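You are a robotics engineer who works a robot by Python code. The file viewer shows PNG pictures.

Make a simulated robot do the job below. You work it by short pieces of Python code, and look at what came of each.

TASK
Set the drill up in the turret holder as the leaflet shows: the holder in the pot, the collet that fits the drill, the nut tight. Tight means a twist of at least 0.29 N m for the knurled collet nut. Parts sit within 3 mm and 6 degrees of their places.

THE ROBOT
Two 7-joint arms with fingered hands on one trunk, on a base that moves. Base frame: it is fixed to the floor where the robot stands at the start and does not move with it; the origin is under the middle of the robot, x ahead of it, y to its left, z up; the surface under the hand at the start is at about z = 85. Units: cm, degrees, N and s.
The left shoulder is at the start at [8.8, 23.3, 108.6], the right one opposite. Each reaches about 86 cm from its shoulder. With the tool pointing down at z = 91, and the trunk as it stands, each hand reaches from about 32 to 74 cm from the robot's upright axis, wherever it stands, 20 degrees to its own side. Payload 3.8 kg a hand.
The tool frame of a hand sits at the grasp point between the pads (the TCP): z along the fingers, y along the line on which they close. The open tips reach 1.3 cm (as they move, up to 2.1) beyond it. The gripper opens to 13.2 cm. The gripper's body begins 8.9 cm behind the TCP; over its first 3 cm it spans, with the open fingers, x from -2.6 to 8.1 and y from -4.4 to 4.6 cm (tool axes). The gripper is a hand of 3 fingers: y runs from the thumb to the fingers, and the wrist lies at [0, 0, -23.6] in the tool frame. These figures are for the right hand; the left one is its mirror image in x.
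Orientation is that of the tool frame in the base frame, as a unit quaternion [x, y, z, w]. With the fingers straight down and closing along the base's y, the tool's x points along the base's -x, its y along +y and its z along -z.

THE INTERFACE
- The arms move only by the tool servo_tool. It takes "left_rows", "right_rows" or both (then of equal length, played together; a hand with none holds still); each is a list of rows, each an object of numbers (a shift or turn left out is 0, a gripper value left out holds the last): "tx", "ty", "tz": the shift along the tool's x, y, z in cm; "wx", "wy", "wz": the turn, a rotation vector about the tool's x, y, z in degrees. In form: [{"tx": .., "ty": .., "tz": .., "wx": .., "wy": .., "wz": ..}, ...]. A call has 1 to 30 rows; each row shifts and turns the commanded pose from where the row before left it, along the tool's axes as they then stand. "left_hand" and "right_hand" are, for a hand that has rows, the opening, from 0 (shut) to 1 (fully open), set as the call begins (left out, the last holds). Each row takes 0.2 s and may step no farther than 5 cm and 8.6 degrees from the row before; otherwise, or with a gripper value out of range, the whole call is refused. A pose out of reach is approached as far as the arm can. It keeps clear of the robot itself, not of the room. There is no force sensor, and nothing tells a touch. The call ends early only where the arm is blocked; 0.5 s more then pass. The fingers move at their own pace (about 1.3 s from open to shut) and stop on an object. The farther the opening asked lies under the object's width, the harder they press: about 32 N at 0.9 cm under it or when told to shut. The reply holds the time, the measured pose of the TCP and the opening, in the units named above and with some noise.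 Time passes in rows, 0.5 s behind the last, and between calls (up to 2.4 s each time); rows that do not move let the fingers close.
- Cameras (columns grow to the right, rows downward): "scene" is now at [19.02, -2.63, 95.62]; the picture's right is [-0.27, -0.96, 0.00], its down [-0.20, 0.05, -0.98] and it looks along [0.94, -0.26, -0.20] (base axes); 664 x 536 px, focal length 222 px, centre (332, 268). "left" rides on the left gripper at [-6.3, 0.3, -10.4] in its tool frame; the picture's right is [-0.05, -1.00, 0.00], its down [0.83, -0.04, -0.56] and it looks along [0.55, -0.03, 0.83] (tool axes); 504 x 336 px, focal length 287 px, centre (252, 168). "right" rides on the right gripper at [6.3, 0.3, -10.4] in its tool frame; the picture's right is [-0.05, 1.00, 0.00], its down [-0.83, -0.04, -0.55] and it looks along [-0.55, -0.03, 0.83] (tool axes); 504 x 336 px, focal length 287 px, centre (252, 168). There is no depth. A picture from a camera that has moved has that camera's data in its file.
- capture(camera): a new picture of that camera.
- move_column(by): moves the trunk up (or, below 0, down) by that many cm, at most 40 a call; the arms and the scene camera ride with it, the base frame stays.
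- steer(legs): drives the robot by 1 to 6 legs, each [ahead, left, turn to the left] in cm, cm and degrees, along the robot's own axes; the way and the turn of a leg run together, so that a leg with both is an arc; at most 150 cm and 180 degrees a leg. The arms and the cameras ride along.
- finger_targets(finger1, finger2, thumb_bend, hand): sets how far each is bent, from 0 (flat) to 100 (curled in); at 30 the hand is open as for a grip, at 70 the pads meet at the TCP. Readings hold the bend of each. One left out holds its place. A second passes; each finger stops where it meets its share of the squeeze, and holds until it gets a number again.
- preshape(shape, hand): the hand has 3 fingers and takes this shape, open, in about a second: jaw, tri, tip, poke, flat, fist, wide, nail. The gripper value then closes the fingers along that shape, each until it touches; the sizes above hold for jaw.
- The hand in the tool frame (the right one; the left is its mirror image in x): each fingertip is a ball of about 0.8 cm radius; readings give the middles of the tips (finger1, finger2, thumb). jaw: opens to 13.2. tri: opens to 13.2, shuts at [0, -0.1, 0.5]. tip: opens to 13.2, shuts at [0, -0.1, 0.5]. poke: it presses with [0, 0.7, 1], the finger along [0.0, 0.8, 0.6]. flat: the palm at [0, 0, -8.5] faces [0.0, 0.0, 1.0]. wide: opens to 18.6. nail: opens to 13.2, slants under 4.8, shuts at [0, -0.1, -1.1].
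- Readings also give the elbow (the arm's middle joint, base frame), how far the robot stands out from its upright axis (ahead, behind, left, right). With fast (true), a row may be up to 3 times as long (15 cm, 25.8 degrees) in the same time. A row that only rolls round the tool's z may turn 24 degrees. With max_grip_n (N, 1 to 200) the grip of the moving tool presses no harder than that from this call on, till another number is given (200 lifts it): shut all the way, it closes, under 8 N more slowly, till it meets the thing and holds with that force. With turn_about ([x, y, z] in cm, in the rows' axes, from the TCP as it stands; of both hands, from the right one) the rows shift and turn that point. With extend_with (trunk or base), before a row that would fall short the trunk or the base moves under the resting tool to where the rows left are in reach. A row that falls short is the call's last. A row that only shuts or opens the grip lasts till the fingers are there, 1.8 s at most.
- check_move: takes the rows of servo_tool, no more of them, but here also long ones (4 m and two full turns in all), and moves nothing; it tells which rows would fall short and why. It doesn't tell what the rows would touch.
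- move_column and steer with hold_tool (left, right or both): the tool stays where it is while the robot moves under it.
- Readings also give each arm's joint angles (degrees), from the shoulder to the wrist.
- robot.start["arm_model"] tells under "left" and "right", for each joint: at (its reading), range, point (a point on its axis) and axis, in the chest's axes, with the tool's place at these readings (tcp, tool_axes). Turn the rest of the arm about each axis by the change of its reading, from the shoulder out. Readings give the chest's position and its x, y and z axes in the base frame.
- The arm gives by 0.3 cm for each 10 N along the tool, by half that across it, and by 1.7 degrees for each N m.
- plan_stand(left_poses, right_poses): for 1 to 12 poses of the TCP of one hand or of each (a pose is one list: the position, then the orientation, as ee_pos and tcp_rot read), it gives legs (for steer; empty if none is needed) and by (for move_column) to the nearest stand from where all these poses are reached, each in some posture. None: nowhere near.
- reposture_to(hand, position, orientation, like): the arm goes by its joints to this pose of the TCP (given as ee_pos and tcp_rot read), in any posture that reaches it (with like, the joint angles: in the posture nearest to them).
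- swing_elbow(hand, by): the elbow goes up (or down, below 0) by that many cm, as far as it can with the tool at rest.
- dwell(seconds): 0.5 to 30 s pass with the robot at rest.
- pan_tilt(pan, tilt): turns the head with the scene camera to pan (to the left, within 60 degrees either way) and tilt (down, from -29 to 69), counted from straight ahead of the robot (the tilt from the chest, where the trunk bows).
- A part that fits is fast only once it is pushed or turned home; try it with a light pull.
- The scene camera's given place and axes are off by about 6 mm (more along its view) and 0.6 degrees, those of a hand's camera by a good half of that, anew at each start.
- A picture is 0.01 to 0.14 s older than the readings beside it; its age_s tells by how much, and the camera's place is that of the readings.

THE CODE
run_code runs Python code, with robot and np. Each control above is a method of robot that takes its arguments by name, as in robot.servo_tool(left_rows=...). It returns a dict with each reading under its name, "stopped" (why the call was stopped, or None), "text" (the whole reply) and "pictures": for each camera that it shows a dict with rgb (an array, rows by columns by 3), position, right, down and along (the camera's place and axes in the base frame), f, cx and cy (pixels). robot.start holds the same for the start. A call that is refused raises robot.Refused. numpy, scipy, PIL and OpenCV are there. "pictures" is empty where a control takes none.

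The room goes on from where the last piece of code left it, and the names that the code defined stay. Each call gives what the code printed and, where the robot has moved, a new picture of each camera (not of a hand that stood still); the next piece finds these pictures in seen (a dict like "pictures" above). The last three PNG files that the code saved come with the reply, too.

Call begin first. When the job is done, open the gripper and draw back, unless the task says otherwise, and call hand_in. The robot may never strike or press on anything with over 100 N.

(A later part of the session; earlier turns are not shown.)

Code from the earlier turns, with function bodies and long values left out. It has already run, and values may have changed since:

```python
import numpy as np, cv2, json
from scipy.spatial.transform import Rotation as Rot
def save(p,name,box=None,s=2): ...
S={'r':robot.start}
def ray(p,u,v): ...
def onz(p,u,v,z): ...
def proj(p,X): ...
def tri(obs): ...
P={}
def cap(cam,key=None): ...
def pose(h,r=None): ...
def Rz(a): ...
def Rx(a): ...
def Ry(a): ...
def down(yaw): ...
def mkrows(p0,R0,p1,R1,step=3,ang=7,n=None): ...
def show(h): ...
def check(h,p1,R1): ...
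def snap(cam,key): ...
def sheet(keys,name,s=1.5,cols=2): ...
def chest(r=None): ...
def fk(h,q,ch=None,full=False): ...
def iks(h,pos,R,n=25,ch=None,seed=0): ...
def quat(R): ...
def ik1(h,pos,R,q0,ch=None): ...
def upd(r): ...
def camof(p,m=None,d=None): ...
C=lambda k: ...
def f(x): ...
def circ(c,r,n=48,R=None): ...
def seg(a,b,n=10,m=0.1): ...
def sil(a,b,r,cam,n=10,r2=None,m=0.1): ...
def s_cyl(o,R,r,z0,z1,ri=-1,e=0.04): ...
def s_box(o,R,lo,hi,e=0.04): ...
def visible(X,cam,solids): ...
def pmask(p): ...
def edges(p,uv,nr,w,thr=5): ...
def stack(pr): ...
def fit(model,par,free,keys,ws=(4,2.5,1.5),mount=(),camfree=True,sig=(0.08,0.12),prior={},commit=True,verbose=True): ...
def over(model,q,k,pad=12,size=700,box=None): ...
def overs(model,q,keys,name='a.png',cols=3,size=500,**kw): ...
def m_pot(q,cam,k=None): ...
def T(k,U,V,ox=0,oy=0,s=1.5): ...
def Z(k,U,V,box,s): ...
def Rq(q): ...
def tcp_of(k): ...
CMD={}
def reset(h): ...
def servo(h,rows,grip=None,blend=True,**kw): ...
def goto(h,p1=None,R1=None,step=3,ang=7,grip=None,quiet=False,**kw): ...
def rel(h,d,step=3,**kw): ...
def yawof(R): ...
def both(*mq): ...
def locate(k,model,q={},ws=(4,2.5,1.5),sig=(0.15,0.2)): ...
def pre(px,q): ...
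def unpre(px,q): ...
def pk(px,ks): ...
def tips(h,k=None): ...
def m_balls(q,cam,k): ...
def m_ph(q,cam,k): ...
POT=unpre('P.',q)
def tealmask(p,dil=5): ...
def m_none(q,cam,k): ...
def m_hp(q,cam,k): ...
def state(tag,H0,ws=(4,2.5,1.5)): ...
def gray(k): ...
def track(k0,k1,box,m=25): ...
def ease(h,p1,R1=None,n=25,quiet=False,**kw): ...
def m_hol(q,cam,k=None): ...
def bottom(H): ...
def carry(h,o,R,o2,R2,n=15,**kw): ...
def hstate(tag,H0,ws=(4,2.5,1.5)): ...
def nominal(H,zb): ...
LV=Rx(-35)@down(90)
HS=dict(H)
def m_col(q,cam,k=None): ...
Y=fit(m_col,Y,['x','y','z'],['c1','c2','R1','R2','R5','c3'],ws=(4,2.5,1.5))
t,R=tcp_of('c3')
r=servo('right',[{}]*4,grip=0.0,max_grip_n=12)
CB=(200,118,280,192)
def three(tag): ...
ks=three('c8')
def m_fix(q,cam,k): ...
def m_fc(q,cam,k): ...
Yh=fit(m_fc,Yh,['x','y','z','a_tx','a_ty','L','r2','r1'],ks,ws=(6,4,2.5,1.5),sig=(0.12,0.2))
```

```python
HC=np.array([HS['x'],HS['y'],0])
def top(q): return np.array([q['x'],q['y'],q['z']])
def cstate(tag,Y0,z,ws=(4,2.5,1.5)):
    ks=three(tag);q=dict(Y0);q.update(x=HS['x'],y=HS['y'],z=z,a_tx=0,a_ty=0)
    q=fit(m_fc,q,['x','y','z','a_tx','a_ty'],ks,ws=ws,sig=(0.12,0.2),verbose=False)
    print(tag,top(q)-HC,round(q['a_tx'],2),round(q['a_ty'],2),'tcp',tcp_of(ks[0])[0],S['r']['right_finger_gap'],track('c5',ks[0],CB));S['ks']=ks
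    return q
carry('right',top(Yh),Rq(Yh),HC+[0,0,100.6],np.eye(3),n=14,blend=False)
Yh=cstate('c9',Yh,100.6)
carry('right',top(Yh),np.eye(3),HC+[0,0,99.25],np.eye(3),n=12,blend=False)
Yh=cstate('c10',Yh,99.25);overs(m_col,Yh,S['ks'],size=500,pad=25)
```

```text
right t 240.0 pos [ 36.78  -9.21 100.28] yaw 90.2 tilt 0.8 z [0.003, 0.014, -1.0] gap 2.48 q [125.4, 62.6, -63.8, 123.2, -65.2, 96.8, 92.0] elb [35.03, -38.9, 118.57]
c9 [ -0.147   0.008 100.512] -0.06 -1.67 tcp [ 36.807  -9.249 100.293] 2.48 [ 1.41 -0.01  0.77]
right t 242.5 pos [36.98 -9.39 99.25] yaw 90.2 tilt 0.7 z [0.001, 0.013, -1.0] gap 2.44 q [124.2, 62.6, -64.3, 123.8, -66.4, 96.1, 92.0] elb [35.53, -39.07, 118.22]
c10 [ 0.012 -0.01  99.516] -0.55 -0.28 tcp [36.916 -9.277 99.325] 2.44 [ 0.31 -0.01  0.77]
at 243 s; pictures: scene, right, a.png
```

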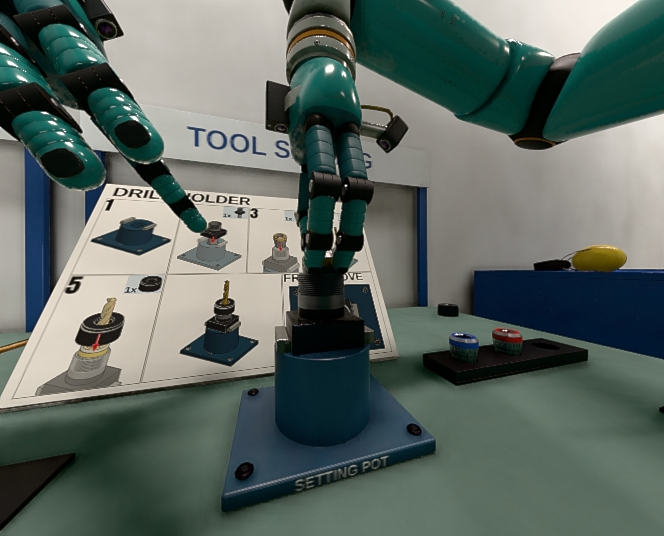

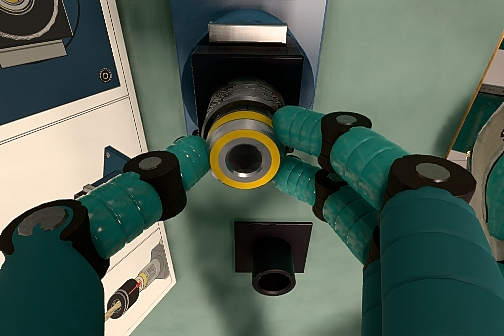

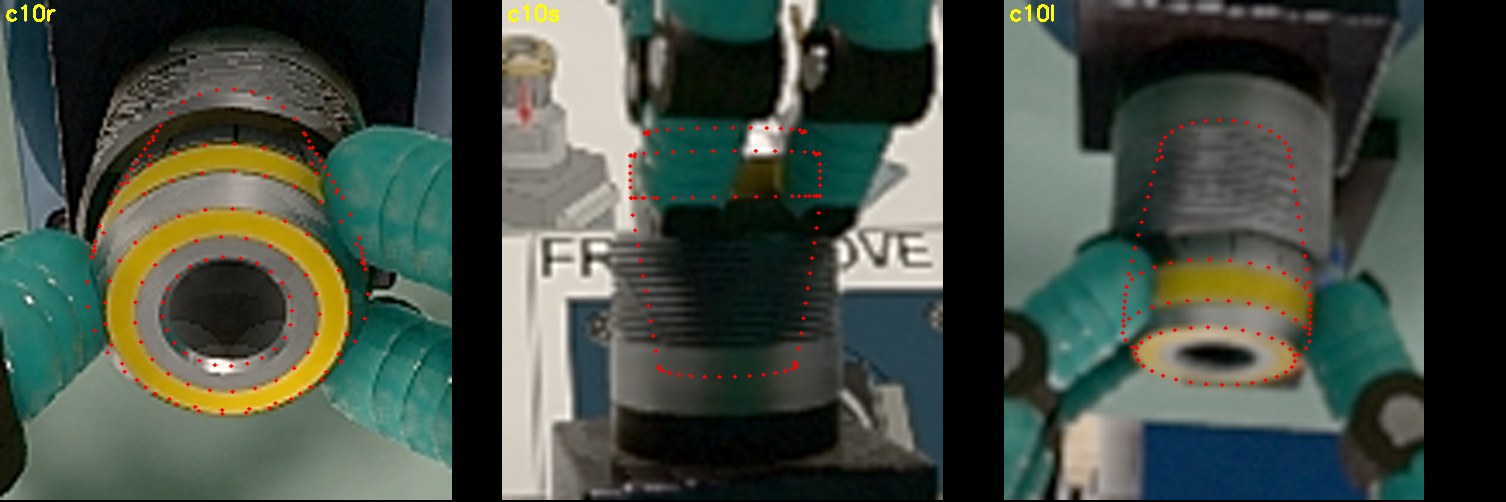

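```python
rel('right',[0,0,0.15],quiet=True,blend=False)
servo('right',[{}]*3,grip=0.0,max_grip_n=2)
r=servo('right',[{}],grip=0.25);r=servo('right',[{}],grip=0.4)
rel('right',[0,0,3],step=1)
def m_fc(q,cam,k):
    a,b=m_col(q,cam,k);c,d=m_fix(q,cam,k);return a+c,b+d+[s_cyl(top(HS),np.eye(3),HS['rn'],-3.6,0)]
Yh['free']=0
Yh=cstate('c11',Yh,98.9,ws=(6,4,2.5,1.5));overs(m_fc,Yh,S['ks'],size=500,pad=5)
save(P['c11s'],'b.png',(280,230,370,330),8)
```

```text
right t 246.8 pos [ 37.15  -9.35 102.35] yaw 90.0 tilt 0.8 z [0.003, 0.014, -1.0] gap 5.21 q [126.9, 62.7, -62.4, 120.7, -63.1, 99.1, 90.9] elb [34.92, -38.94, 119.52]
c11 [-0.014  0.014 99.076] -0.99 -0.32 tcp [ 37.111  -9.386 102.288] 5.21 [  4.74 -25.     0.28]
at 247 s; pictures: scene, right, a.png, b.png
```

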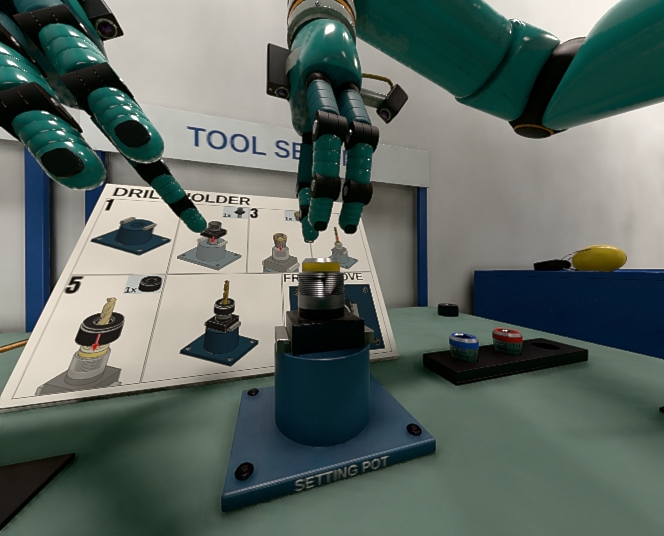

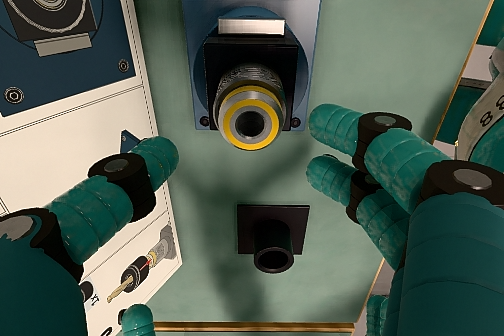

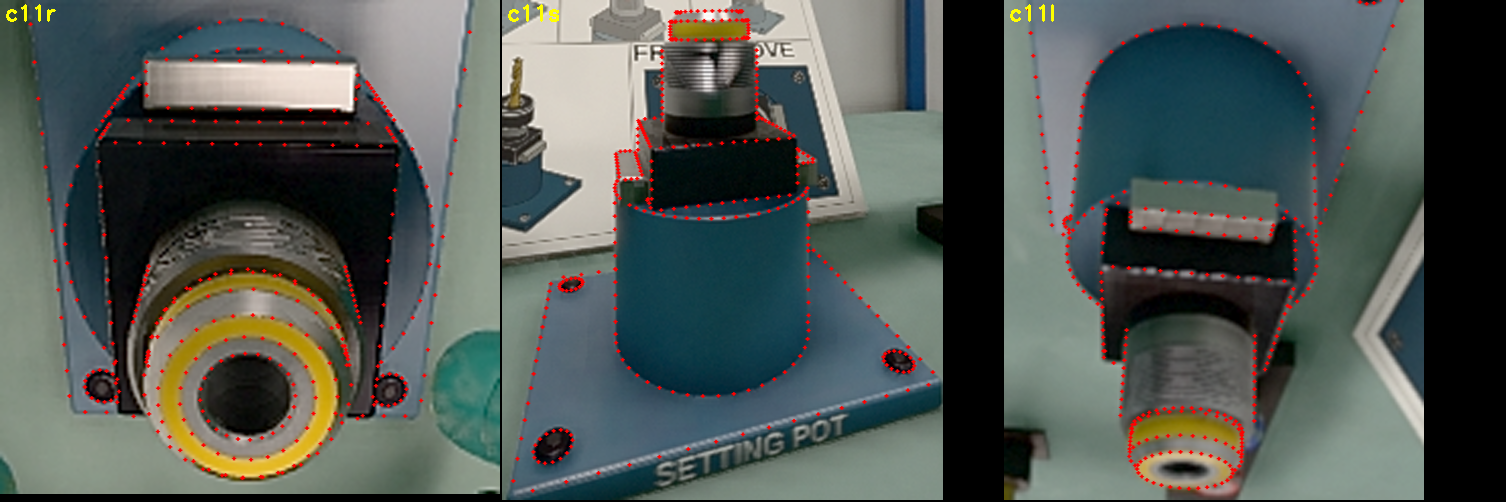

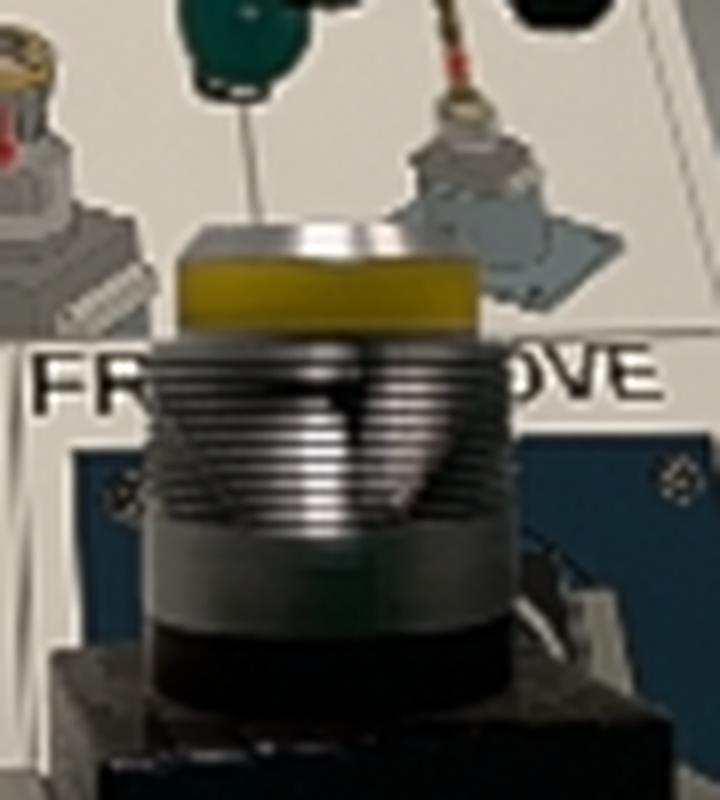

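```python
YS=dict(Yh);YS.update(a_tx=0,a_ty=0)
goto('right',[37,-14,106],down(90))
goto('right',[32,-38,105],down(90))
for z in [103,98,93]:
    print(ik1('right',np.array([24.8,-40.6,z]),down(90),S['r']['right_joint angles']))
p0,R0,_=CMD['right']
rows=mkrows(p0,R0,np.array([24.8,-40.6,102.]),down(90),n=5)+mkrows(np.array([24.8,-40.6,102.]),down(90),np.array([24.8,-40.6,93.]),down(90),n=6)
print(robot.check_move(right_rows=rows)['text'])
```

```text
right t 247.7 pos [ 37.02 -14.29 105.92] yaw 90.2 tilt 0.2 z [-0.003, -0.0, -1.0] gap 5.21 q [129.2, 70.9, -60.1, 119.6, -57.8, 104.1, 84.5] elb [31.85, -42.47, 120.86]
right t 249.9 pos [ 31.86 -38.2  104.93] yaw 90.2 tilt 0.2 z [-0.003, 0.003, -1.0] gap 5.21 q [112.6, 119.8, -54.9, 124.5, -56.4, 106.3, 39.1] elb [8.39, -54.09, 118.83]
(array([109.803, 138.709, -56.769, 133.813, -53.086, 100.943,  27.941]), np.float64(0.00020067863413301685))
(array([114.552, 139.899, -69.622, 139.76 , -60.634,  94.894,  28.451]), np.float64(0.0003534703105584234))
(array([113.001, 140.745, -79.639, 143.981, -68.908,  86.297,  28.393]), np.float64(0.0005526061226628772))
every row is in reach
right fingertips at the last pose, as now bent (base frame): [[21.3, -41.6, 92.4], [21.2, -39.2, 92.5], [28.3, -40.5, 92.6]]
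at 250 s; pictures: scene, right
```

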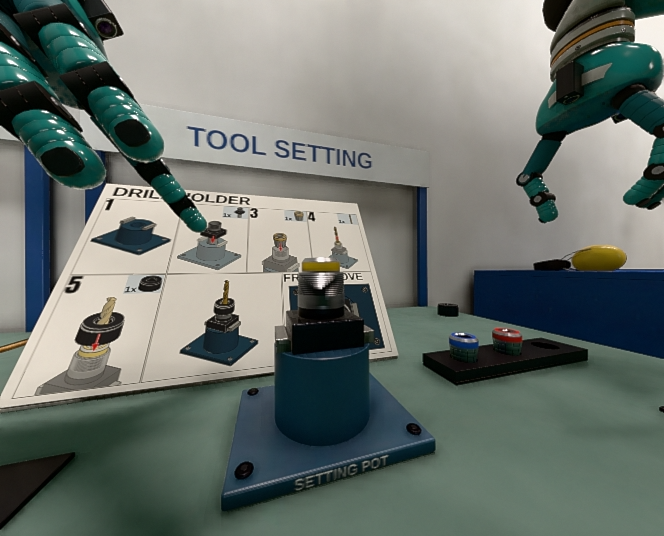

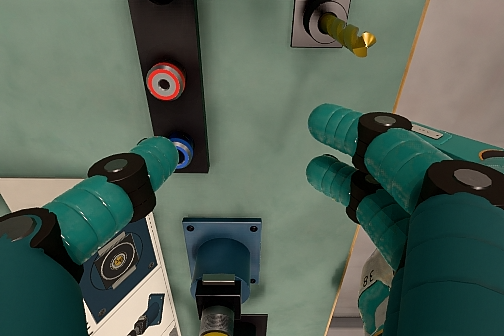

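```python
snap('right','d0')
goto('right',[24.9,-43.5,101],down(90),step=1.5)
robot.dwell(seconds=0.5);snap('right','d1')
goto('right',[24.9,-40.6,100.5],down(90),step=1.5)
upd(robot.pan_tilt(pan=-45,tilt=5))
snap('right','d2');snap('scene','d2s')
def m_dr(q,cam,k=None):
    o=np.array([q['x'],q['y'],q['z']]);R=Rq(q);W=lambda *v:o+R@np.array(v,float)  # o = bottom centre
    pr=[sil(W(0,0,0.1),W(0,0,q['Ls']),q['r'],cam,24,m=0.02),sil(W(0,0,q['Ls']),W(0,0,q['L']-0.4),q['r'],cam,30,m=0.02)]
    if q.get('free'): pr+=[circ(o,q['r']-0.05,16,R)]
    so=[s_cyl(o,R,q['r'],0,q['L']-0.3)]
    return pr,so
def m_ds(q,cam,k=None):
    pr,so=m_dr(q,cam,k);o=np.array([q['sx'],q['sy'],q['sz']])
    pr+=[circ(o,q['sr'],30),circ(o,q['si'],20),sil(o,o-[0,0,2.9],q['sr'],cam,8)]
    return pr,so+[s_cyl(o,np.eye(3),q['sr'],-3,0,q['si'])]
DR=dict(x=24.76,y=-40.6,z=85.4,a_tx=0,a_ty=0,r=0.65,L=12.4,Ls=4.8,sx=24.76,sy=-40.6,sz=88.42,sr=1.45,si=0.78)
ks=['d0','d1','d2','d2s','c1','c2','cs','R5']
for k in ks: tealmask(P[k],3)
DR=fit(m_ds,DR,['x','y','a_tx','a_ty','r','sx','sy','sz','sr','si'],ks,ws=(4,2.5,1.5))
overs(m_ds,DR,ks[:6],size=500,pad=10)
```

```text
right t 251.7 pos [ 24.92 -43.39 101.07] yaw 90.2 tilt 0.2 z [-0.003, -0.0, -1.0] gap 5.21 q [117.0, 139.8, -68.6, 132.8, -59.8, 101.4, 23.5] elb [-2.32, -52.63, 117.61]
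right t 252.9 pos [ 25.01 -40.4  100.36] yaw 90.0 tilt 0.1 z [-0.001, -0.001, -1.0] gap 5.21 q [116.2, 137.8, -66.2, 137.3, -57.9, 99.4, 29.9] elb [-1.3, -52.71, 117.88]
x=24.763(0.044) y=-40.644(0.044) a_tx=-0.070(0.123) a_ty=0.166(0.094) r=0.640(0.003) sx=24.753(0.042) sy=-40.641(0.041) sz=88.423(0.057) sr=1.571(0.007) si=0.831(0.011)
med res [(138, 0.28), (134, 0.2), (155, 0.26), (130, 0.19), (132, 0.16), (102, 0.16), (128, 0.18), (135, 0.15)]
at 254 s; pictures: scene, right, a.png
```

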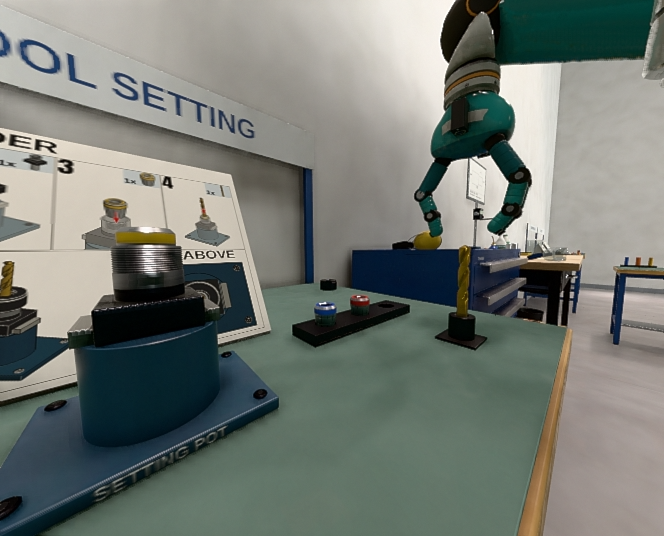

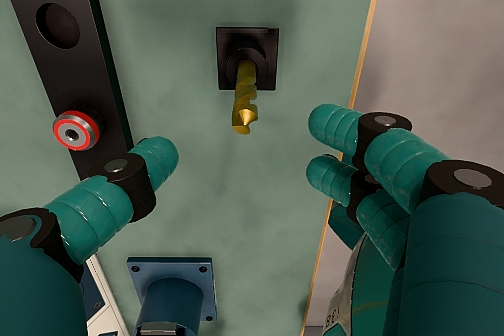

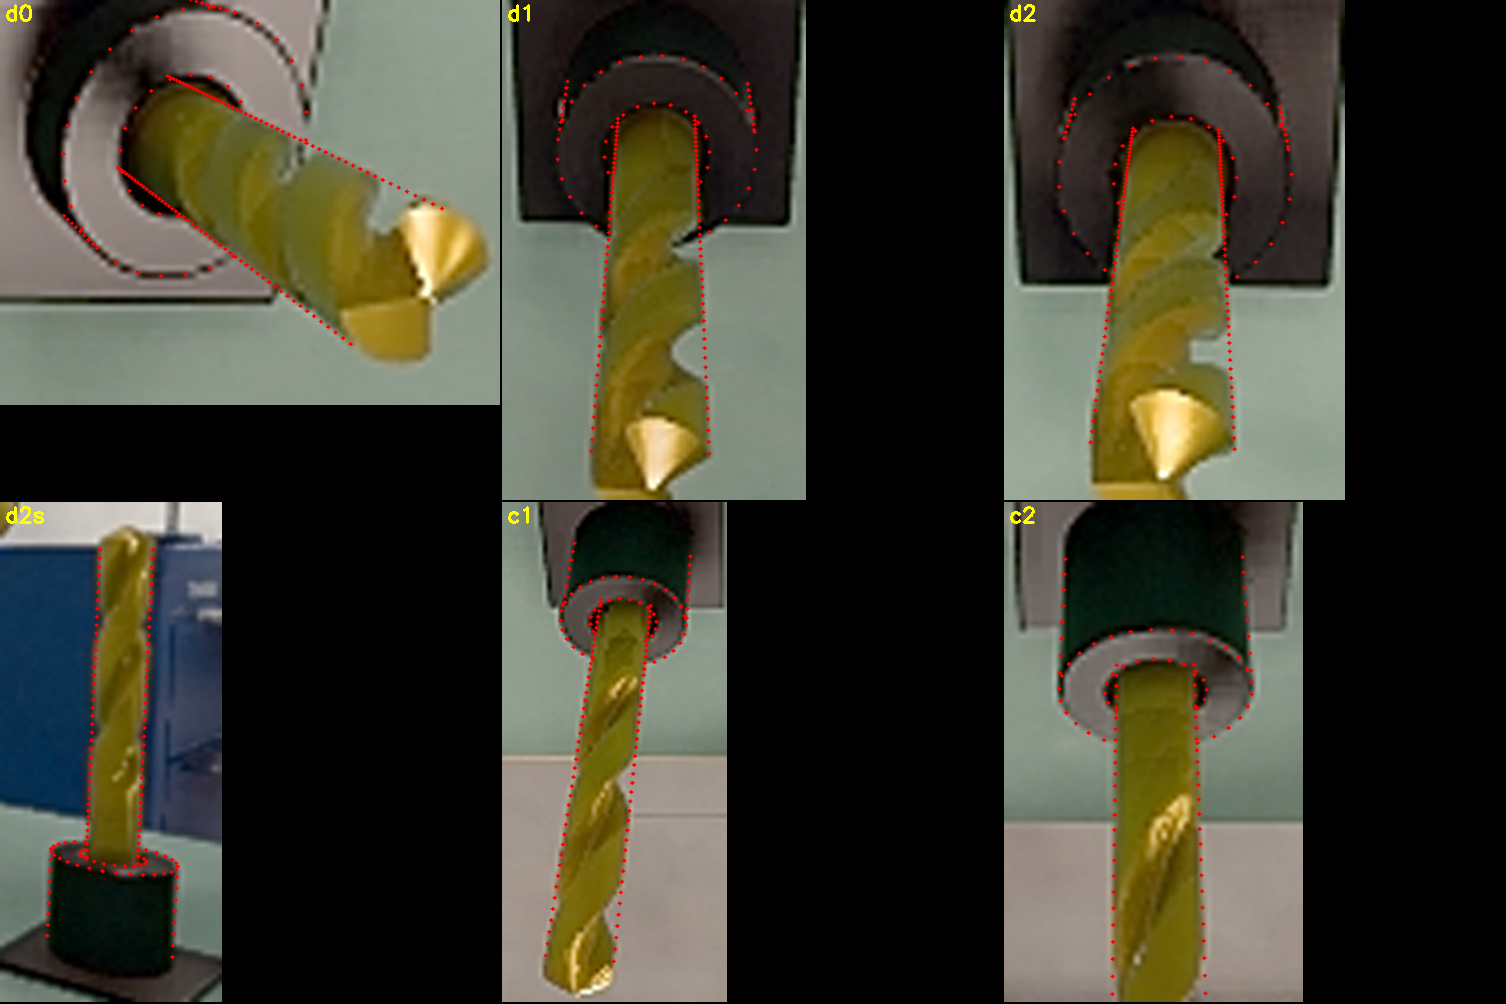

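```python
t,R=tcp_of('d2');print(t,CMD['right'][0])
tg=np.array([DR['x']+0.37,DR['y'],94.0])
rel('right',tg-t,step=0.8,blend=False)
servo('right',[{}],grip=0.25)
snap('right','d3');tealmask(P['d3'],3);t,R=locate('d3',m_ds,DR);print(t-tg)
overs(both((m_ds,DR),(m_balls,None)),{'balls':tips('right','d3')},['d3'],size=900,pad=25)
```

```text
[ 24.89  -40.382 100.494] [ 24.918 -40.568 100.478]
right t 256.5 pos [ 25.04 -40.65  93.81] yaw 90.0 tilt 0.0 z [0.0, 0.0, -1.0] gap 5.21 q [113.7, 140.2, -78.4, 142.8, -67.7, 88.0, 28.2] elb [-2.48, -52.21, 117.58]
d3 n 128 tcp [ 24.945 -40.601  93.814] yaw 89.98 z [-0.003  0.002 -1.   ] d [-0.129  0.056 -0.072  0.029  0.129  0.025]
[-0.188  0.043 -0.186]
at 258 s; pictures: scene, right, a.png
```

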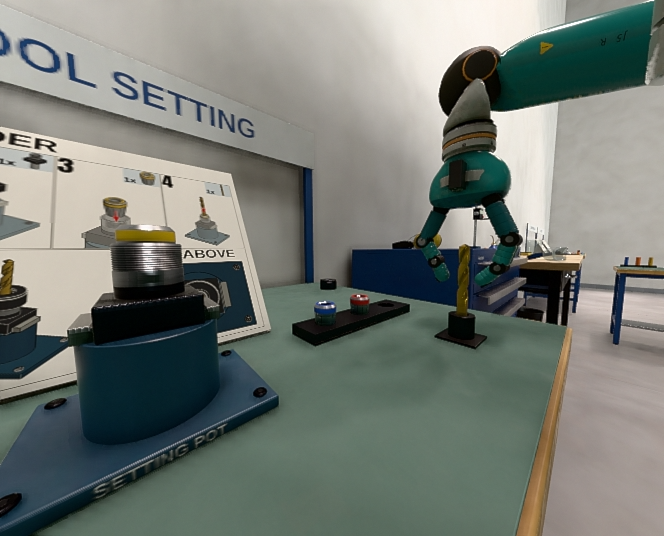

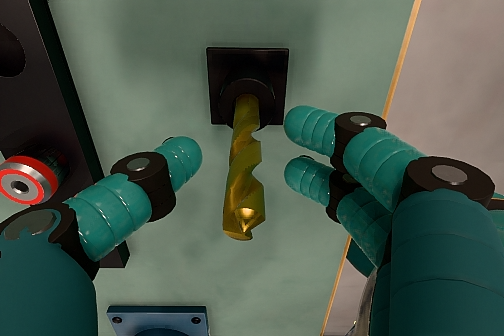

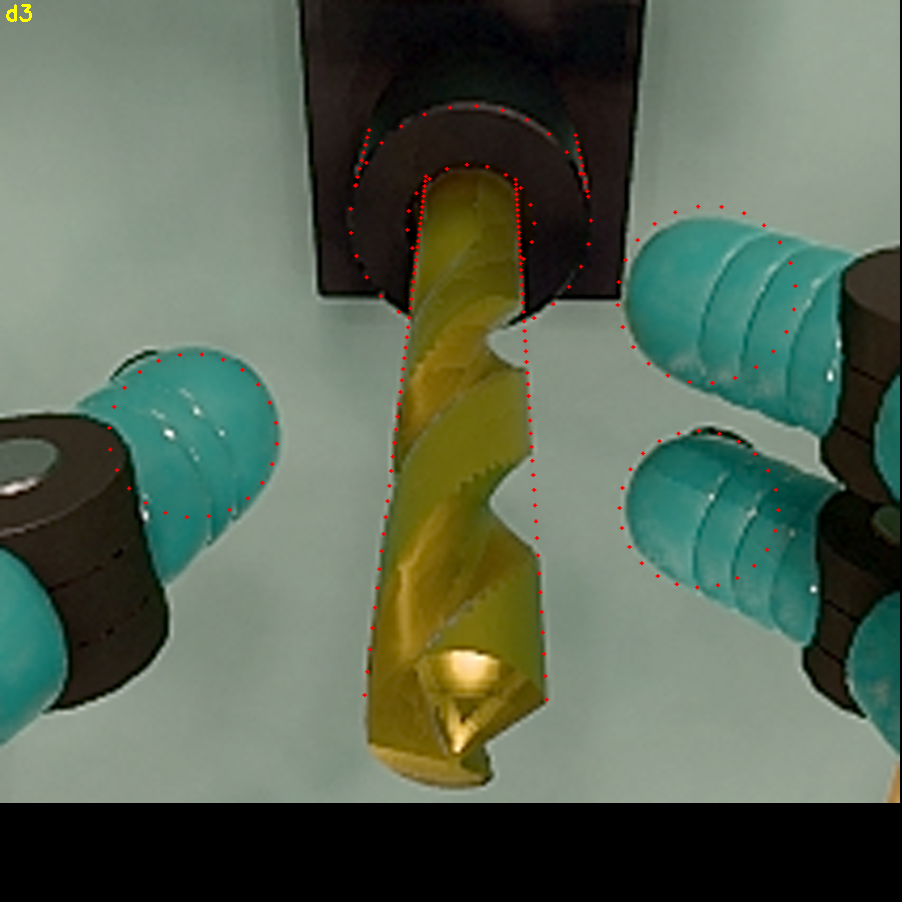

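```python
rel('right',[0.19,-0.04,0],blend=False,quiet=True)
servo('right',[{}],grip=0.15)
r=servo('right',[{}]*5,grip=0.0,max_grip_n=3);print(r['right_finger_gap'],r['right_fingertips'])
r=servo('right',[{}]*4,grip=0.0,max_grip_n=10);print(r['right_finger_gap'],r['right_fingertips'])
snap('right','d4');snap('scene','d4s')
for k in['d4','d4s']: tealmask(P[k],3)
D4=fit(m_ds,DR,['x','y','a_tx','a_ty'],['d4','d4s'],ws=(5,3,1.5));print(tcp_of('d4')[0])
overs(m_ds,D4,['d4','d4s'],size=700,pad=25)
```

```text
0.13 [[1.08, 0.87, 0.51], [-1.2, 1.14, 0.68], [0.03, -0.9, 0.38]]
0.01 [[1.2, 0.51, 0.38], [-1.2, 1.14, 0.68], [-0.01, -0.73, 0.45]]
x=24.715(0.021) y=-40.374(0.103) a_tx=6.812(0.978) a_ty=-0.544(0.196)
med res [(56, 0.35), (111, 0.17)]
[ 25.115 -40.656  93.939]
at 263 s; pictures: scene, right, a.png
```

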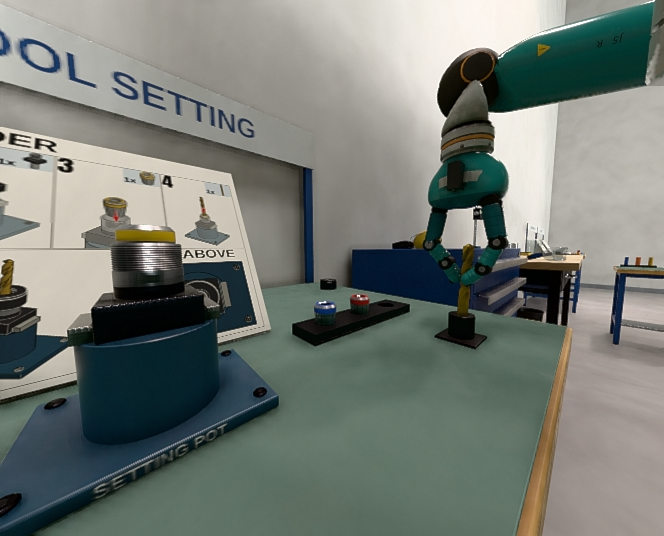

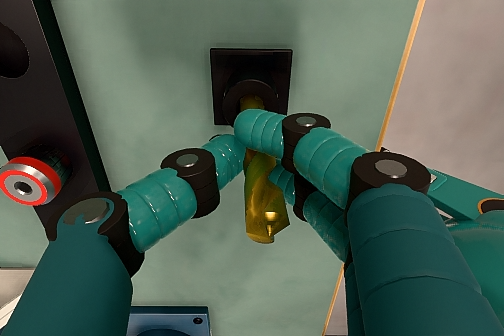

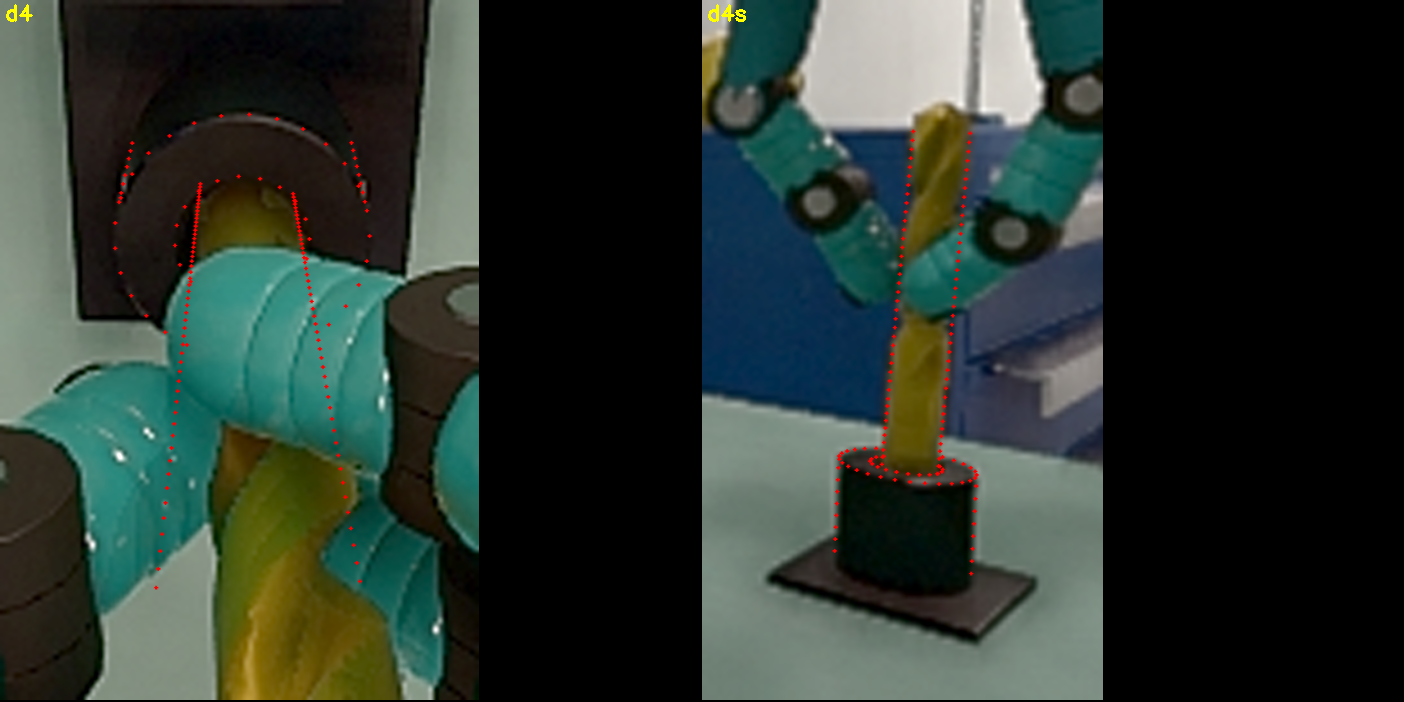

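```python
servo('right',[{}],grip=0.15);servo('right',[{}],grip=0.35)
rel('right',[0,0,8.5],step=1.2)
ims=[]
for sh in ['tri','tip']:
    r=upd(robot.preshape(shape=sh,hand='right'));print(sh,r['right_finger_gap'],r['right_bend'],r['right_fingertips'])
    for g in [0.3,0.1,0.0]:
        r=servo('right',[{}],grip=g,max_grip_n=200);print('  ',g,r['right_finger_gap'],r['right_bend'],r['right_fingertips'])
        if g<0.2: snap('right','sh'+sh+str(g));ims.append('sh'+sh+str(g))
sheet(ims,'a.png')
```

```text
right t 267.0 pos [ 25.1  -40.91 102.65] yaw 90.1 tilt 0.1 z [0.001, 0.001, -1.0] gap 4.57 q [117.5, 136.4, -63.5, 134.0, -55.8, 103.5, 30.0] elb [-0.77, -52.9, 117.61]
tri 13.03 [31.0, 31.0, 32.0] [[1.14, 7.24, 0.48], [-1.26, 7.17, 0.6], [-0.04, -7.19, 0.49]]
   0.3 3.55 [62.0, 62.0, 59.0] [[1.17, 2.28, 0.37], [-1.19, 2.23, 0.37], [0.08, -2.41, 0.24]]
   0.1 1.17 [68.0, 67.0, 67.0] [[1.19, 1.23, 0.51], [-1.15, 1.34, 0.47], [-0.03, -1.32, 0.44]]
   0.0 0.0 [72.0, 72.0, 70.0] [[1.18, 0.32, 0.52], [-1.21, 0.42, 0.37], [0.08, -0.29, 0.25]]
tip 13.16 [35.0, 31.0, 31.0] [[1.21, 6.45, 0.9], [-1.21, 7.11, 0.64], [-0.1, -7.05, 0.74]]
   0.3 3.46 [62.0, 62.0, 59.0] [[1.18, 2.32, 0.35], [-1.2, 2.29, 0.36], [0.12, -2.39, 0.33]]
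   0.1 1.26 [68.0, 68.0, 67.0] [[1.14, 1.15, 0.34], [-1.17, 1.17, 0.37], [0.03, -1.21, 0.17]]
   0.0 0.0 [73.0, 73.0, 72.0] [[1.2, 0.18, 0.37], [-1.23, 0.13, 0.44], [0.08, -0.18, 0.22]]
at 278 s; pictures: scene, right, a.png
```

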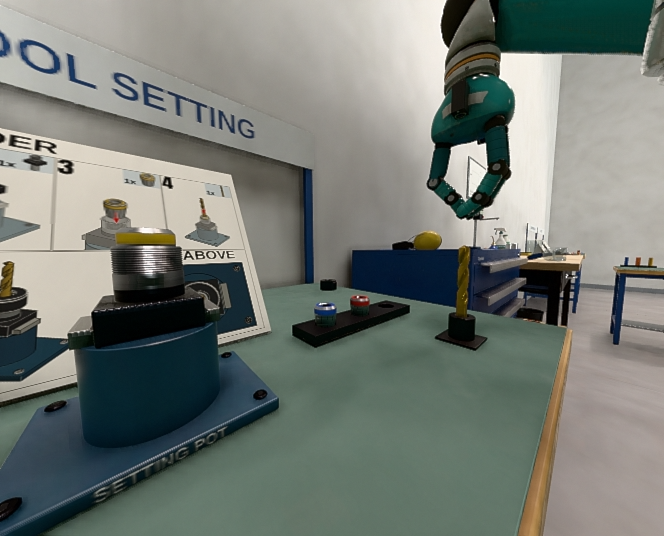

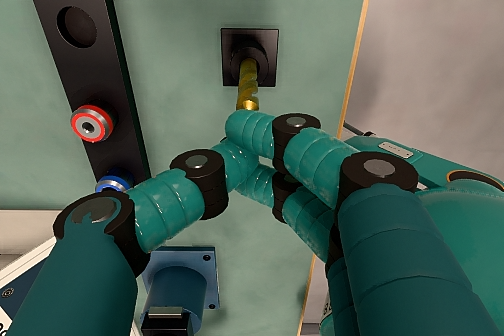

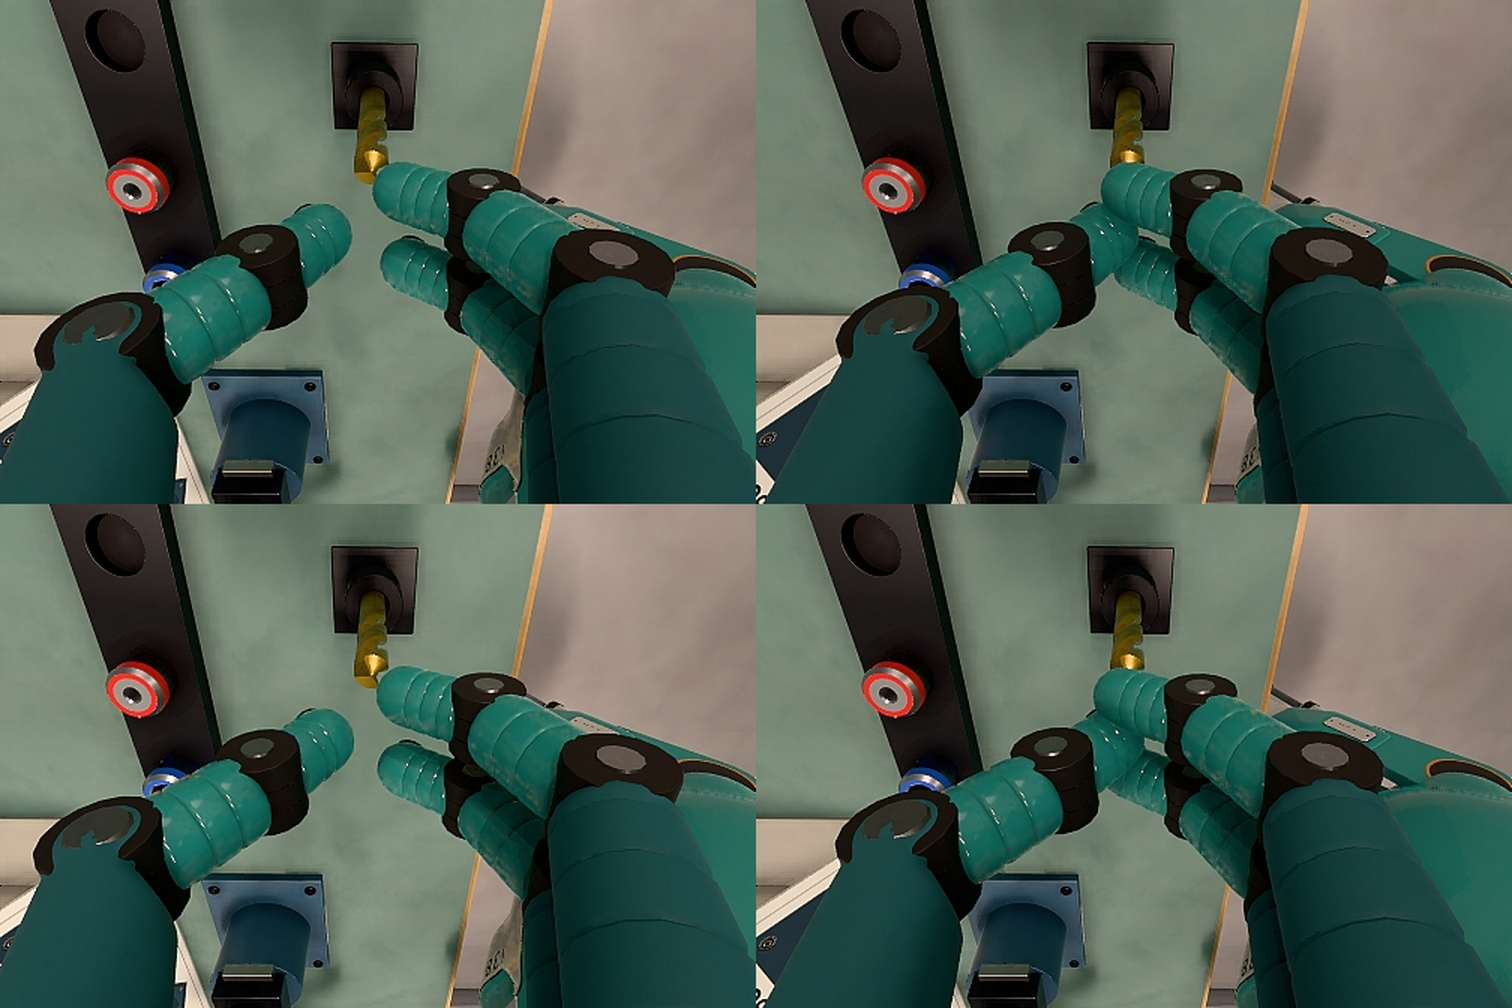

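```python
r=upd(robot.preshape(shape='jaw',hand='right'))
def side(phi,el=0):
    z=np.array([np.cos(np.radians(phi))*np.cos(np.radians(el)),np.sin(np.radians(phi))*np.cos(np.radians(el)),-np.sin(np.radians(el))])
    y=np.cross(z,[0,0,1.]);y/=np.linalg.norm(y);x=np.cross(y,z);return np.stack([x,y,z],1)
qn=S['r']['right_joint angles'];print(qn)
for phi in [0,30,60,90]:
    for pos in [[24.8,-40.6,94],[24.8,-40.6,108],[36.8,-9.3,109],[36.8,-9.3,103.5]]:
        sol=iks('right',np.array(pos),side(phi),8)
        print(phi,pos,[ (np.round(q).astype(int).tolist(),np.round(fk('right',q,full=True)[2][3]).astype(int).tolist()) for q in sol[:3]])
```

```text
[117.5, 136.4, -63.5, 134.1, -55.8, 103.4, 30.0]
0 [24.8, -40.6, 94] []
0 [24.8, -40.6, 108] []
0 [36.8, -9.3, 109] []
0 [36.8, -9.3, 103.5] []
30 [24.8, -40.6, 94] [([-7, 7, 75, 131, -55, 81, -148], [-11, -31, 80]), ([26, 128, -102, 131, 59, 97, 81], [10, -52, 123]), ([-16, 10, 68, 131, 130, -73, 25], [-15, -32, 84])]
30 [24.8, -40.6, 108] [([-1, 27, 93, 137, -50, 78, -117], [-7, -41, 83]), ([1, 27, 94, 137, 129, -80, 65], [-6, -41, 82])]
30 [36.8, -9.3, 109] []
30 [36.8, -9.3, 103.5] []
60 [24.8, -40.6, 94] [([-4, 28, 64, 112, -41, 98, -154], [-7, -42, 83]), ([40, 126, -98, 112, 37, 96, 102], [9, -53, 122]), ([-11, 32, 60, 112, 143, -93, 19], [-10, -43, 86])]
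60 [24.8, -40.6, 108] [([-1, 42, 78, 117, -32, 91, -133], [-4, -48, 87]), ([-1, 42, 79, 117, 148, -91, 48], [-4, -48, 87]), ([-20, 46, 74, 117, -21, 82, -151], [-11, -49, 94])]
60 [36.8, -9.3, 109] []
60 [36.8, -9.3, 103.5] []
90 [24.8, -40.6, 94] [([2, 48, 47, 96, -31, 114, -163], [-1, -50, 88]), ([36, 118, -75, 97, 17, 105, 117], [11, -54, 119]), ([-8, 57, 41, 95, 156, -108, 4], [-3, -52, 93])]
90 [24.8, -40.6, 108] [([8, 56, 61, 101, -19, 108, -139], [3, -52, 91]), ([67, 135, -87, 102, 19, 111, 140], [4, -51, 125]), ([10, 55, 62, 101, 161, -109, 42], [4, -52, 90])]
90 [36.8, -9.3, 109] [([45, 45, 14, 132, -59, 64, -118], [21, -45, 86]), ([99, 105, -77, 134, 24, 40, 157], [17, -54, 116]), ([48, 35, 19, 132, 115, -74, 67], [23, -40, 83])]
90 [36.8, -9.3, 103.5] [([38, 40, 13, 131, -62, 68, -127], [18, -43, 83]), ([95, 102, -84, 133, 25, 41, 146], [18, -54, 114]), ([40, 31, 17, 131, 113, -77, 58], [19, -39, 80])]
at 279 s; pictures: scene, right
```

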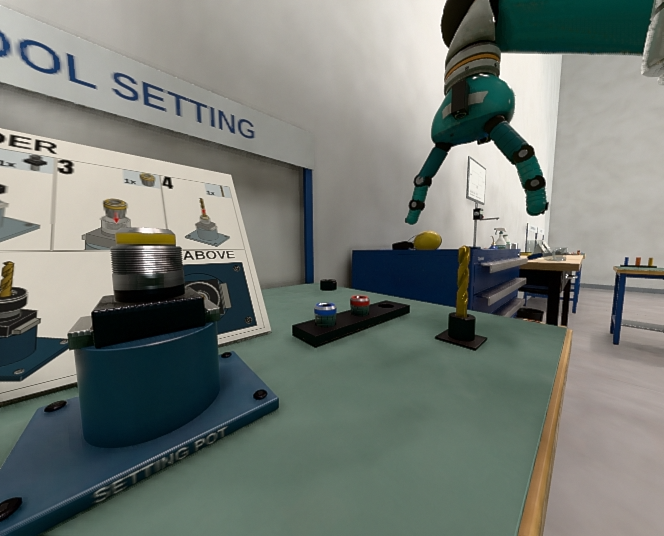

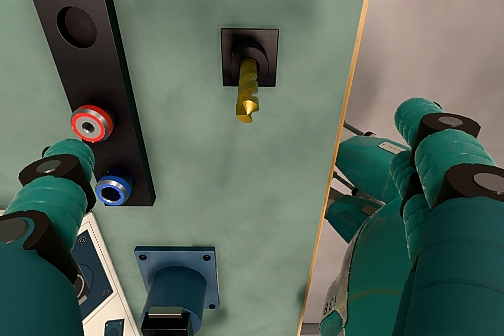

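```python
print('cab floor',onz(C('c1'),1287/3,158/3,0),onz(C('c1'),1511/3,250/3,0))
print('table corner',onz(C('c1'),1070/3,777/3,85),onz(C('right0'),128,297,85))
print('cab top corner',tri([Z('cs',1190,340,(270,170),6),(C('right0'),25,42)]))
qa=np.array(S['r']['right_joint angles'])
for phi,pos in [(80,[28,-42,108]),(80,[24,-45,94]),(80,[24.8,-40.6,94]),(80,[24.8,-40.6,106]),(90,[30,-25,110]),(95,[36.8,-9.3,109]),(95,[36.8,-9.3,103])]:
    q_,e=ik1('right',np.array(pos),side(phi),[60,125,-85,105,20,100,130]);print(phi,pos,np.round(q_),round(e,2),fk('right',q_,full=True)[2][[3,5]].round().tolist())
qb,e=ik1('right',np.array([30,-36,108]),side(85),[60,125,-85,105,20,100,130]);print(qb)
qa,e=ik1('right',np.array([30,-40,106]),down(45),qa);print(qa)
for s in np.linspace(0,1,7):
    p_,R_,pts=fk('right',qa+(qb-qa)*s,full=True); print(round(s,2),p_,R_[:,2],R_[:,0],pts[5])
```

```text
cab floor [  19.763 -108.703    0.   ] [   6.966 -140.857    0.   ]
table corner [ 14.299 -57.411  85.   ] [ 78.703 -61.279  85.   ]
cab top corner (array([ 26.322, -50.082,  96.715]), [[-1.3, 0.0], [-1.7, -2.5]])
80 [28, -42, 108] [ 75. 136. -92. 100.  23. 104. 145.] 0.0 [[2.0, -51.0, 123.0], [24.0, -65.0, 108.0]]
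80 [24, -45, 94] [  58.  119. -103.   91.   20.  108.  116.] 0.0 [[9.0, -54.0, 118.0], [20.0, -68.0, 94.0]]
80 [24.8, -40.6, 94] [ 55. 121. -97. 101.  21. 100. 115.] 0.0 [[9.0, -54.0, 120.0], [21.0, -64.0, 94.0]]
80 [24.8, -40.6, 106] [ 71. 138. -96. 106.  21. 104. 136.] 0.0 [[2.0, -50.0, 125.0], [21.0, -64.0, 106.0]]
90 [30, -25, 110] [ 67. 135. -67. 127.  28.  81. 147.] 0.0 [[4.0, -51.0, 125.0], [30.0, -49.0, 110.0]]
95 [36.8, -9.3, 109] [ 126.  102. -106.  130.   24.   47.  156.] 0.0 [[18.0, -53.0, 117.0], [39.0, -33.0, 109.0]]
95 [36.8, -9.3, 103] [ 113.   98. -104.  129.   24.   47.  145.] 0.0 [[20.0, -53.0, 116.0], [39.0, -33.0, 103.0]]
[ 68.734 133.992 -80.932 109.129  24.159  96.715 144.169]
[ 85.88  132.38  -36.275 123.052 -50.407  97.887  72.311]
0.0 [ 30. -40. 106.] [-0.  0. -1.] [-0.707 -0.707 -0.   ] [ 29.992 -39.996 129.64 ]
0.17 [ 27.144 -37.527 103.868] [-0.205  0.24  -0.949] [-0.878 -0.474  0.07 ] [ 31.984 -43.204 126.301]
0.33 [ 25.193 -35.142 103.483] [-0.334  0.482 -0.81 ] [-0.941 -0.219  0.258] [ 33.097 -46.539 122.627]
0.5 [ 24.587 -33.36  104.32 ] [-0.367  0.701 -0.612] [-0.858 -0.002  0.513] [ 33.261 -49.926 118.783]
0.67 [ 25.411 -32.674 105.74 ] [-0.297  0.872 -0.389] [-0.637  0.123  0.761] [ 32.444 -53.281 114.946]
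0.83 [ 27.4   -33.477 107.125] [-0.138  0.975 -0.176] [-0.325  0.124  0.938] [ 30.655 -56.518 111.295]
1.0 [ 30. -36. 108.] [0.087 0.996 0.   ] [-0. -0.  1.] [ 27.944 -59.55  108.004]
at 279 s; pictures: none, as the robot has not moved
```

```python
print('cab near top corner',tri([Z('cs',1185,340,(270,170),6),(C('c8l'),226,251)]),'far',tri([Z('cs',473,347,(270,170),6),(C('c8l'),366,246)]))
servo('right',[{}],grip=0.45)
goto('right',[29,-39,109],down(60))
pB=np.array([30,-33,110.]);RB_=side(85)
qa=np.array(S['r']['right_joint angles']);qb,e=ik1('right',pB,RB_,[68,134,-80,109,24,97,144]);print(qa,qb)
for s in np.linspace(0,1,7):
    p_,R_,pts=fk('right',qa+(qb-qa)*s,full=True); print(round(s,2),p_,R_[:,2],R_[:,0],pts[5])
check('right',pB,RB_)
```

```text
cab near top corner (array([ 32.927, -80.784,  98.366]), [[2.6, -5.7], [1.8, -5.1]]) far (array([ 77.263, -80.774,  96.799]), [[0.2, -0.5], [0.2, -0.7]])
right t 282.4 pos [ 28.97 -38.75 108.97] yaw 60.0 tilt 0.1 z [0.002, 0.001, -1.0] gap 5.95 q [112.8, 122.0, -47.5, 122.3, -51.1, 113.2, 69.4] elb [6.58, -53.7, 119.25]
[112.8 122.  -47.5 122.3 -51.1 113.2  69.4] [ 70.844 137.452 -77.837 115.092  25.97   92.575 147.308]
0.0 [ 29.036 -38.795 108.991] [ 0.001  0.001 -1.   ] [-0.502 -0.865 -0.001] [ 29.007 -38.821 132.632]
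0.17 [ 25.942 -36.263 106.436] [-0.242  0.218 -0.945] [-0.718 -0.695  0.023] [ 31.662 -41.423 128.786]
0.33 [ 23.588 -33.666 105.844] [-0.407  0.45  -0.794] [-0.868 -0.462  0.183] [ 33.212 -44.31  124.63 ]
0.5 [ 22.757 -31.481 106.681] [-0.458  0.673 -0.581] [-0.872 -0.214  0.44 ] [ 33.587 -47.383 120.418]
0.67 [ 23.773 -30.29  108.161] [-0.381  0.856 -0.349] [-0.698 -0.019  0.716] [ 32.782 -50.529 116.412]
0.83 [ 26.421 -30.656 109.47 ] [-0.188  0.972 -0.143] [-0.377  0.063  0.924] [ 30.859 -53.626 112.864]
1.0 [ 30. -33. 110.] [0.087 0.996 0.   ] [-0. -0.  1.] [ 27.943 -56.55  110.004]
every row is in reach
right fingertips at the last pose, as now bent (base frame): [[33.8, -33.0, 111.2], [33.9, -33.0, 108.8], [26.2, -32.4, 110.0]]
at 282 s; pictures: scene, right
```

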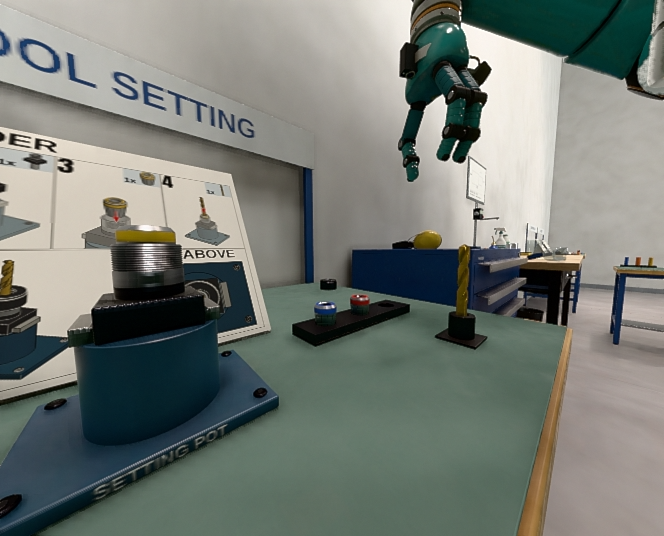

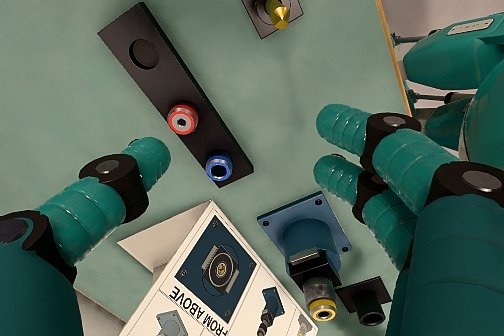

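```python
goto('right',pB,RB_,ang=6)
RS=side(80)
p0,R0,_=CMD['right'];pa=np.array([24.8,-40.6,0])-RS[:,2]*3.5
rows=mkrows(p0,R0,pa+[0,0,104],RS,n=5)+mkrows(pa+[0,0,104],RS,pa+[0,0,94],RS,n=5)+mkrows(pa+[0,0,94],RS,np.array([24.8,-40.6,94]),RS,n=3)
print(robot.check_move(right_rows=rows)['text'])
```

```text
right t 288.4 pos [ 29.98 -32.95 109.99] yaw -95.0 tilt 89.8 z [0.088, 0.996, -0.004] gap 5.95 q [50.0, 140.8, -66.8, 114.9, 32.5, 97.8, 138.1] elb [5.86, -48.06, 128.55]
every row is in reach
right fingertips at the last pose, as now bent (base frame): [[28.5, -40.7, 95.2], [28.6, -40.7, 92.8], [21.0, -39.5, 94.0]]
at 288 s; pictures: scene, right
```

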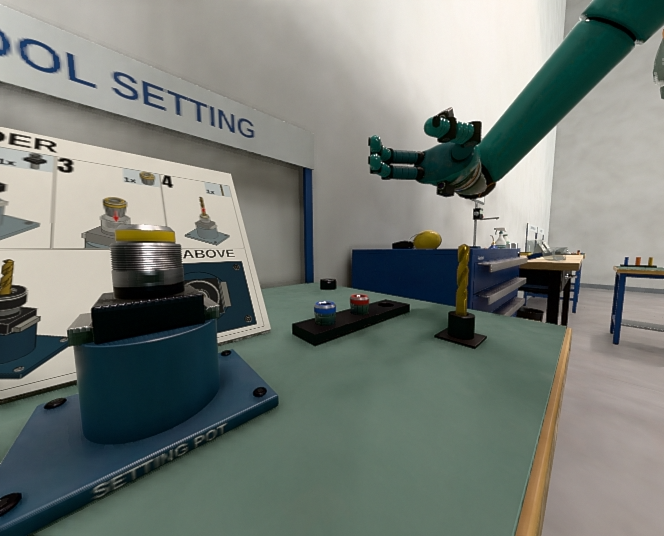

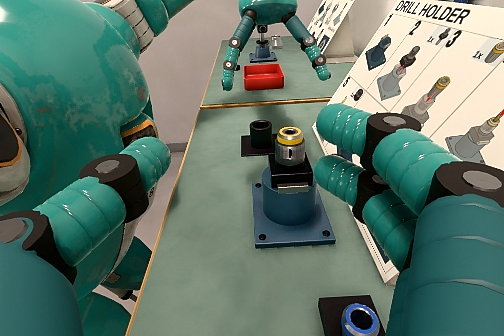

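```python
pa=np.array([24.77,-40.64,0])-RS[:,2]*2.5
goto('right',pa+[0,0,105],RS,step=2)
goto('right',pa+[0,0,94],RS,step=1.5)
robot.dwell(seconds=0.5);snap('right','d5');snap('scene','d5s')
for k in['d5','d5s']: tealmask(P[k],3)
D5=fit(m_ds,DR,['x','y','a_tx','a_ty'],['d5','d5s'],ws=(5,3,1.5));t,R=tcp_of('d5');print(t,CMD['right'][0],np.degrees(Rot.from_matrix(RS.T@R).as_rotvec()))
overs(both((m_ds,D5),(m_balls,None)),{'balls':tips('right','d5')},['d5','d5s'],size=700,pad=25)
```

```text
right t 290.5 pos [ 24.36 -43.08 105.  ] yaw -100.2 tilt 89.9 z [0.177, 0.984, -0.002] gap 5.95 q [48.6, 135.6, -87.2, 100.5, 26.0, 112.3, 125.1] elb [6.64, -50.02, 126.04]
right t 292.4 pos [ 24.38 -43.16  94.03] yaw -100.3 tilt 90.0 z [0.179, 0.984, -0.0] gap 5.95 q [45.2, 120.5, -91.1, 96.1, 22.2, 105.4, 113.6] elb [9.89, -53.91, 118.96]
x=24.805(0.019) y=-40.688(0.107) a_tx=-0.592(0.763) a_ty=0.255(0.145)
med res [(126, 0.24), (133, 0.23)]
[ 24.166 -42.947  94.07 ] [ 24.343 -43.111  94.005] [-0.217 -0.216  0.159]
at 293 s; pictures: scene, right, a.png
```

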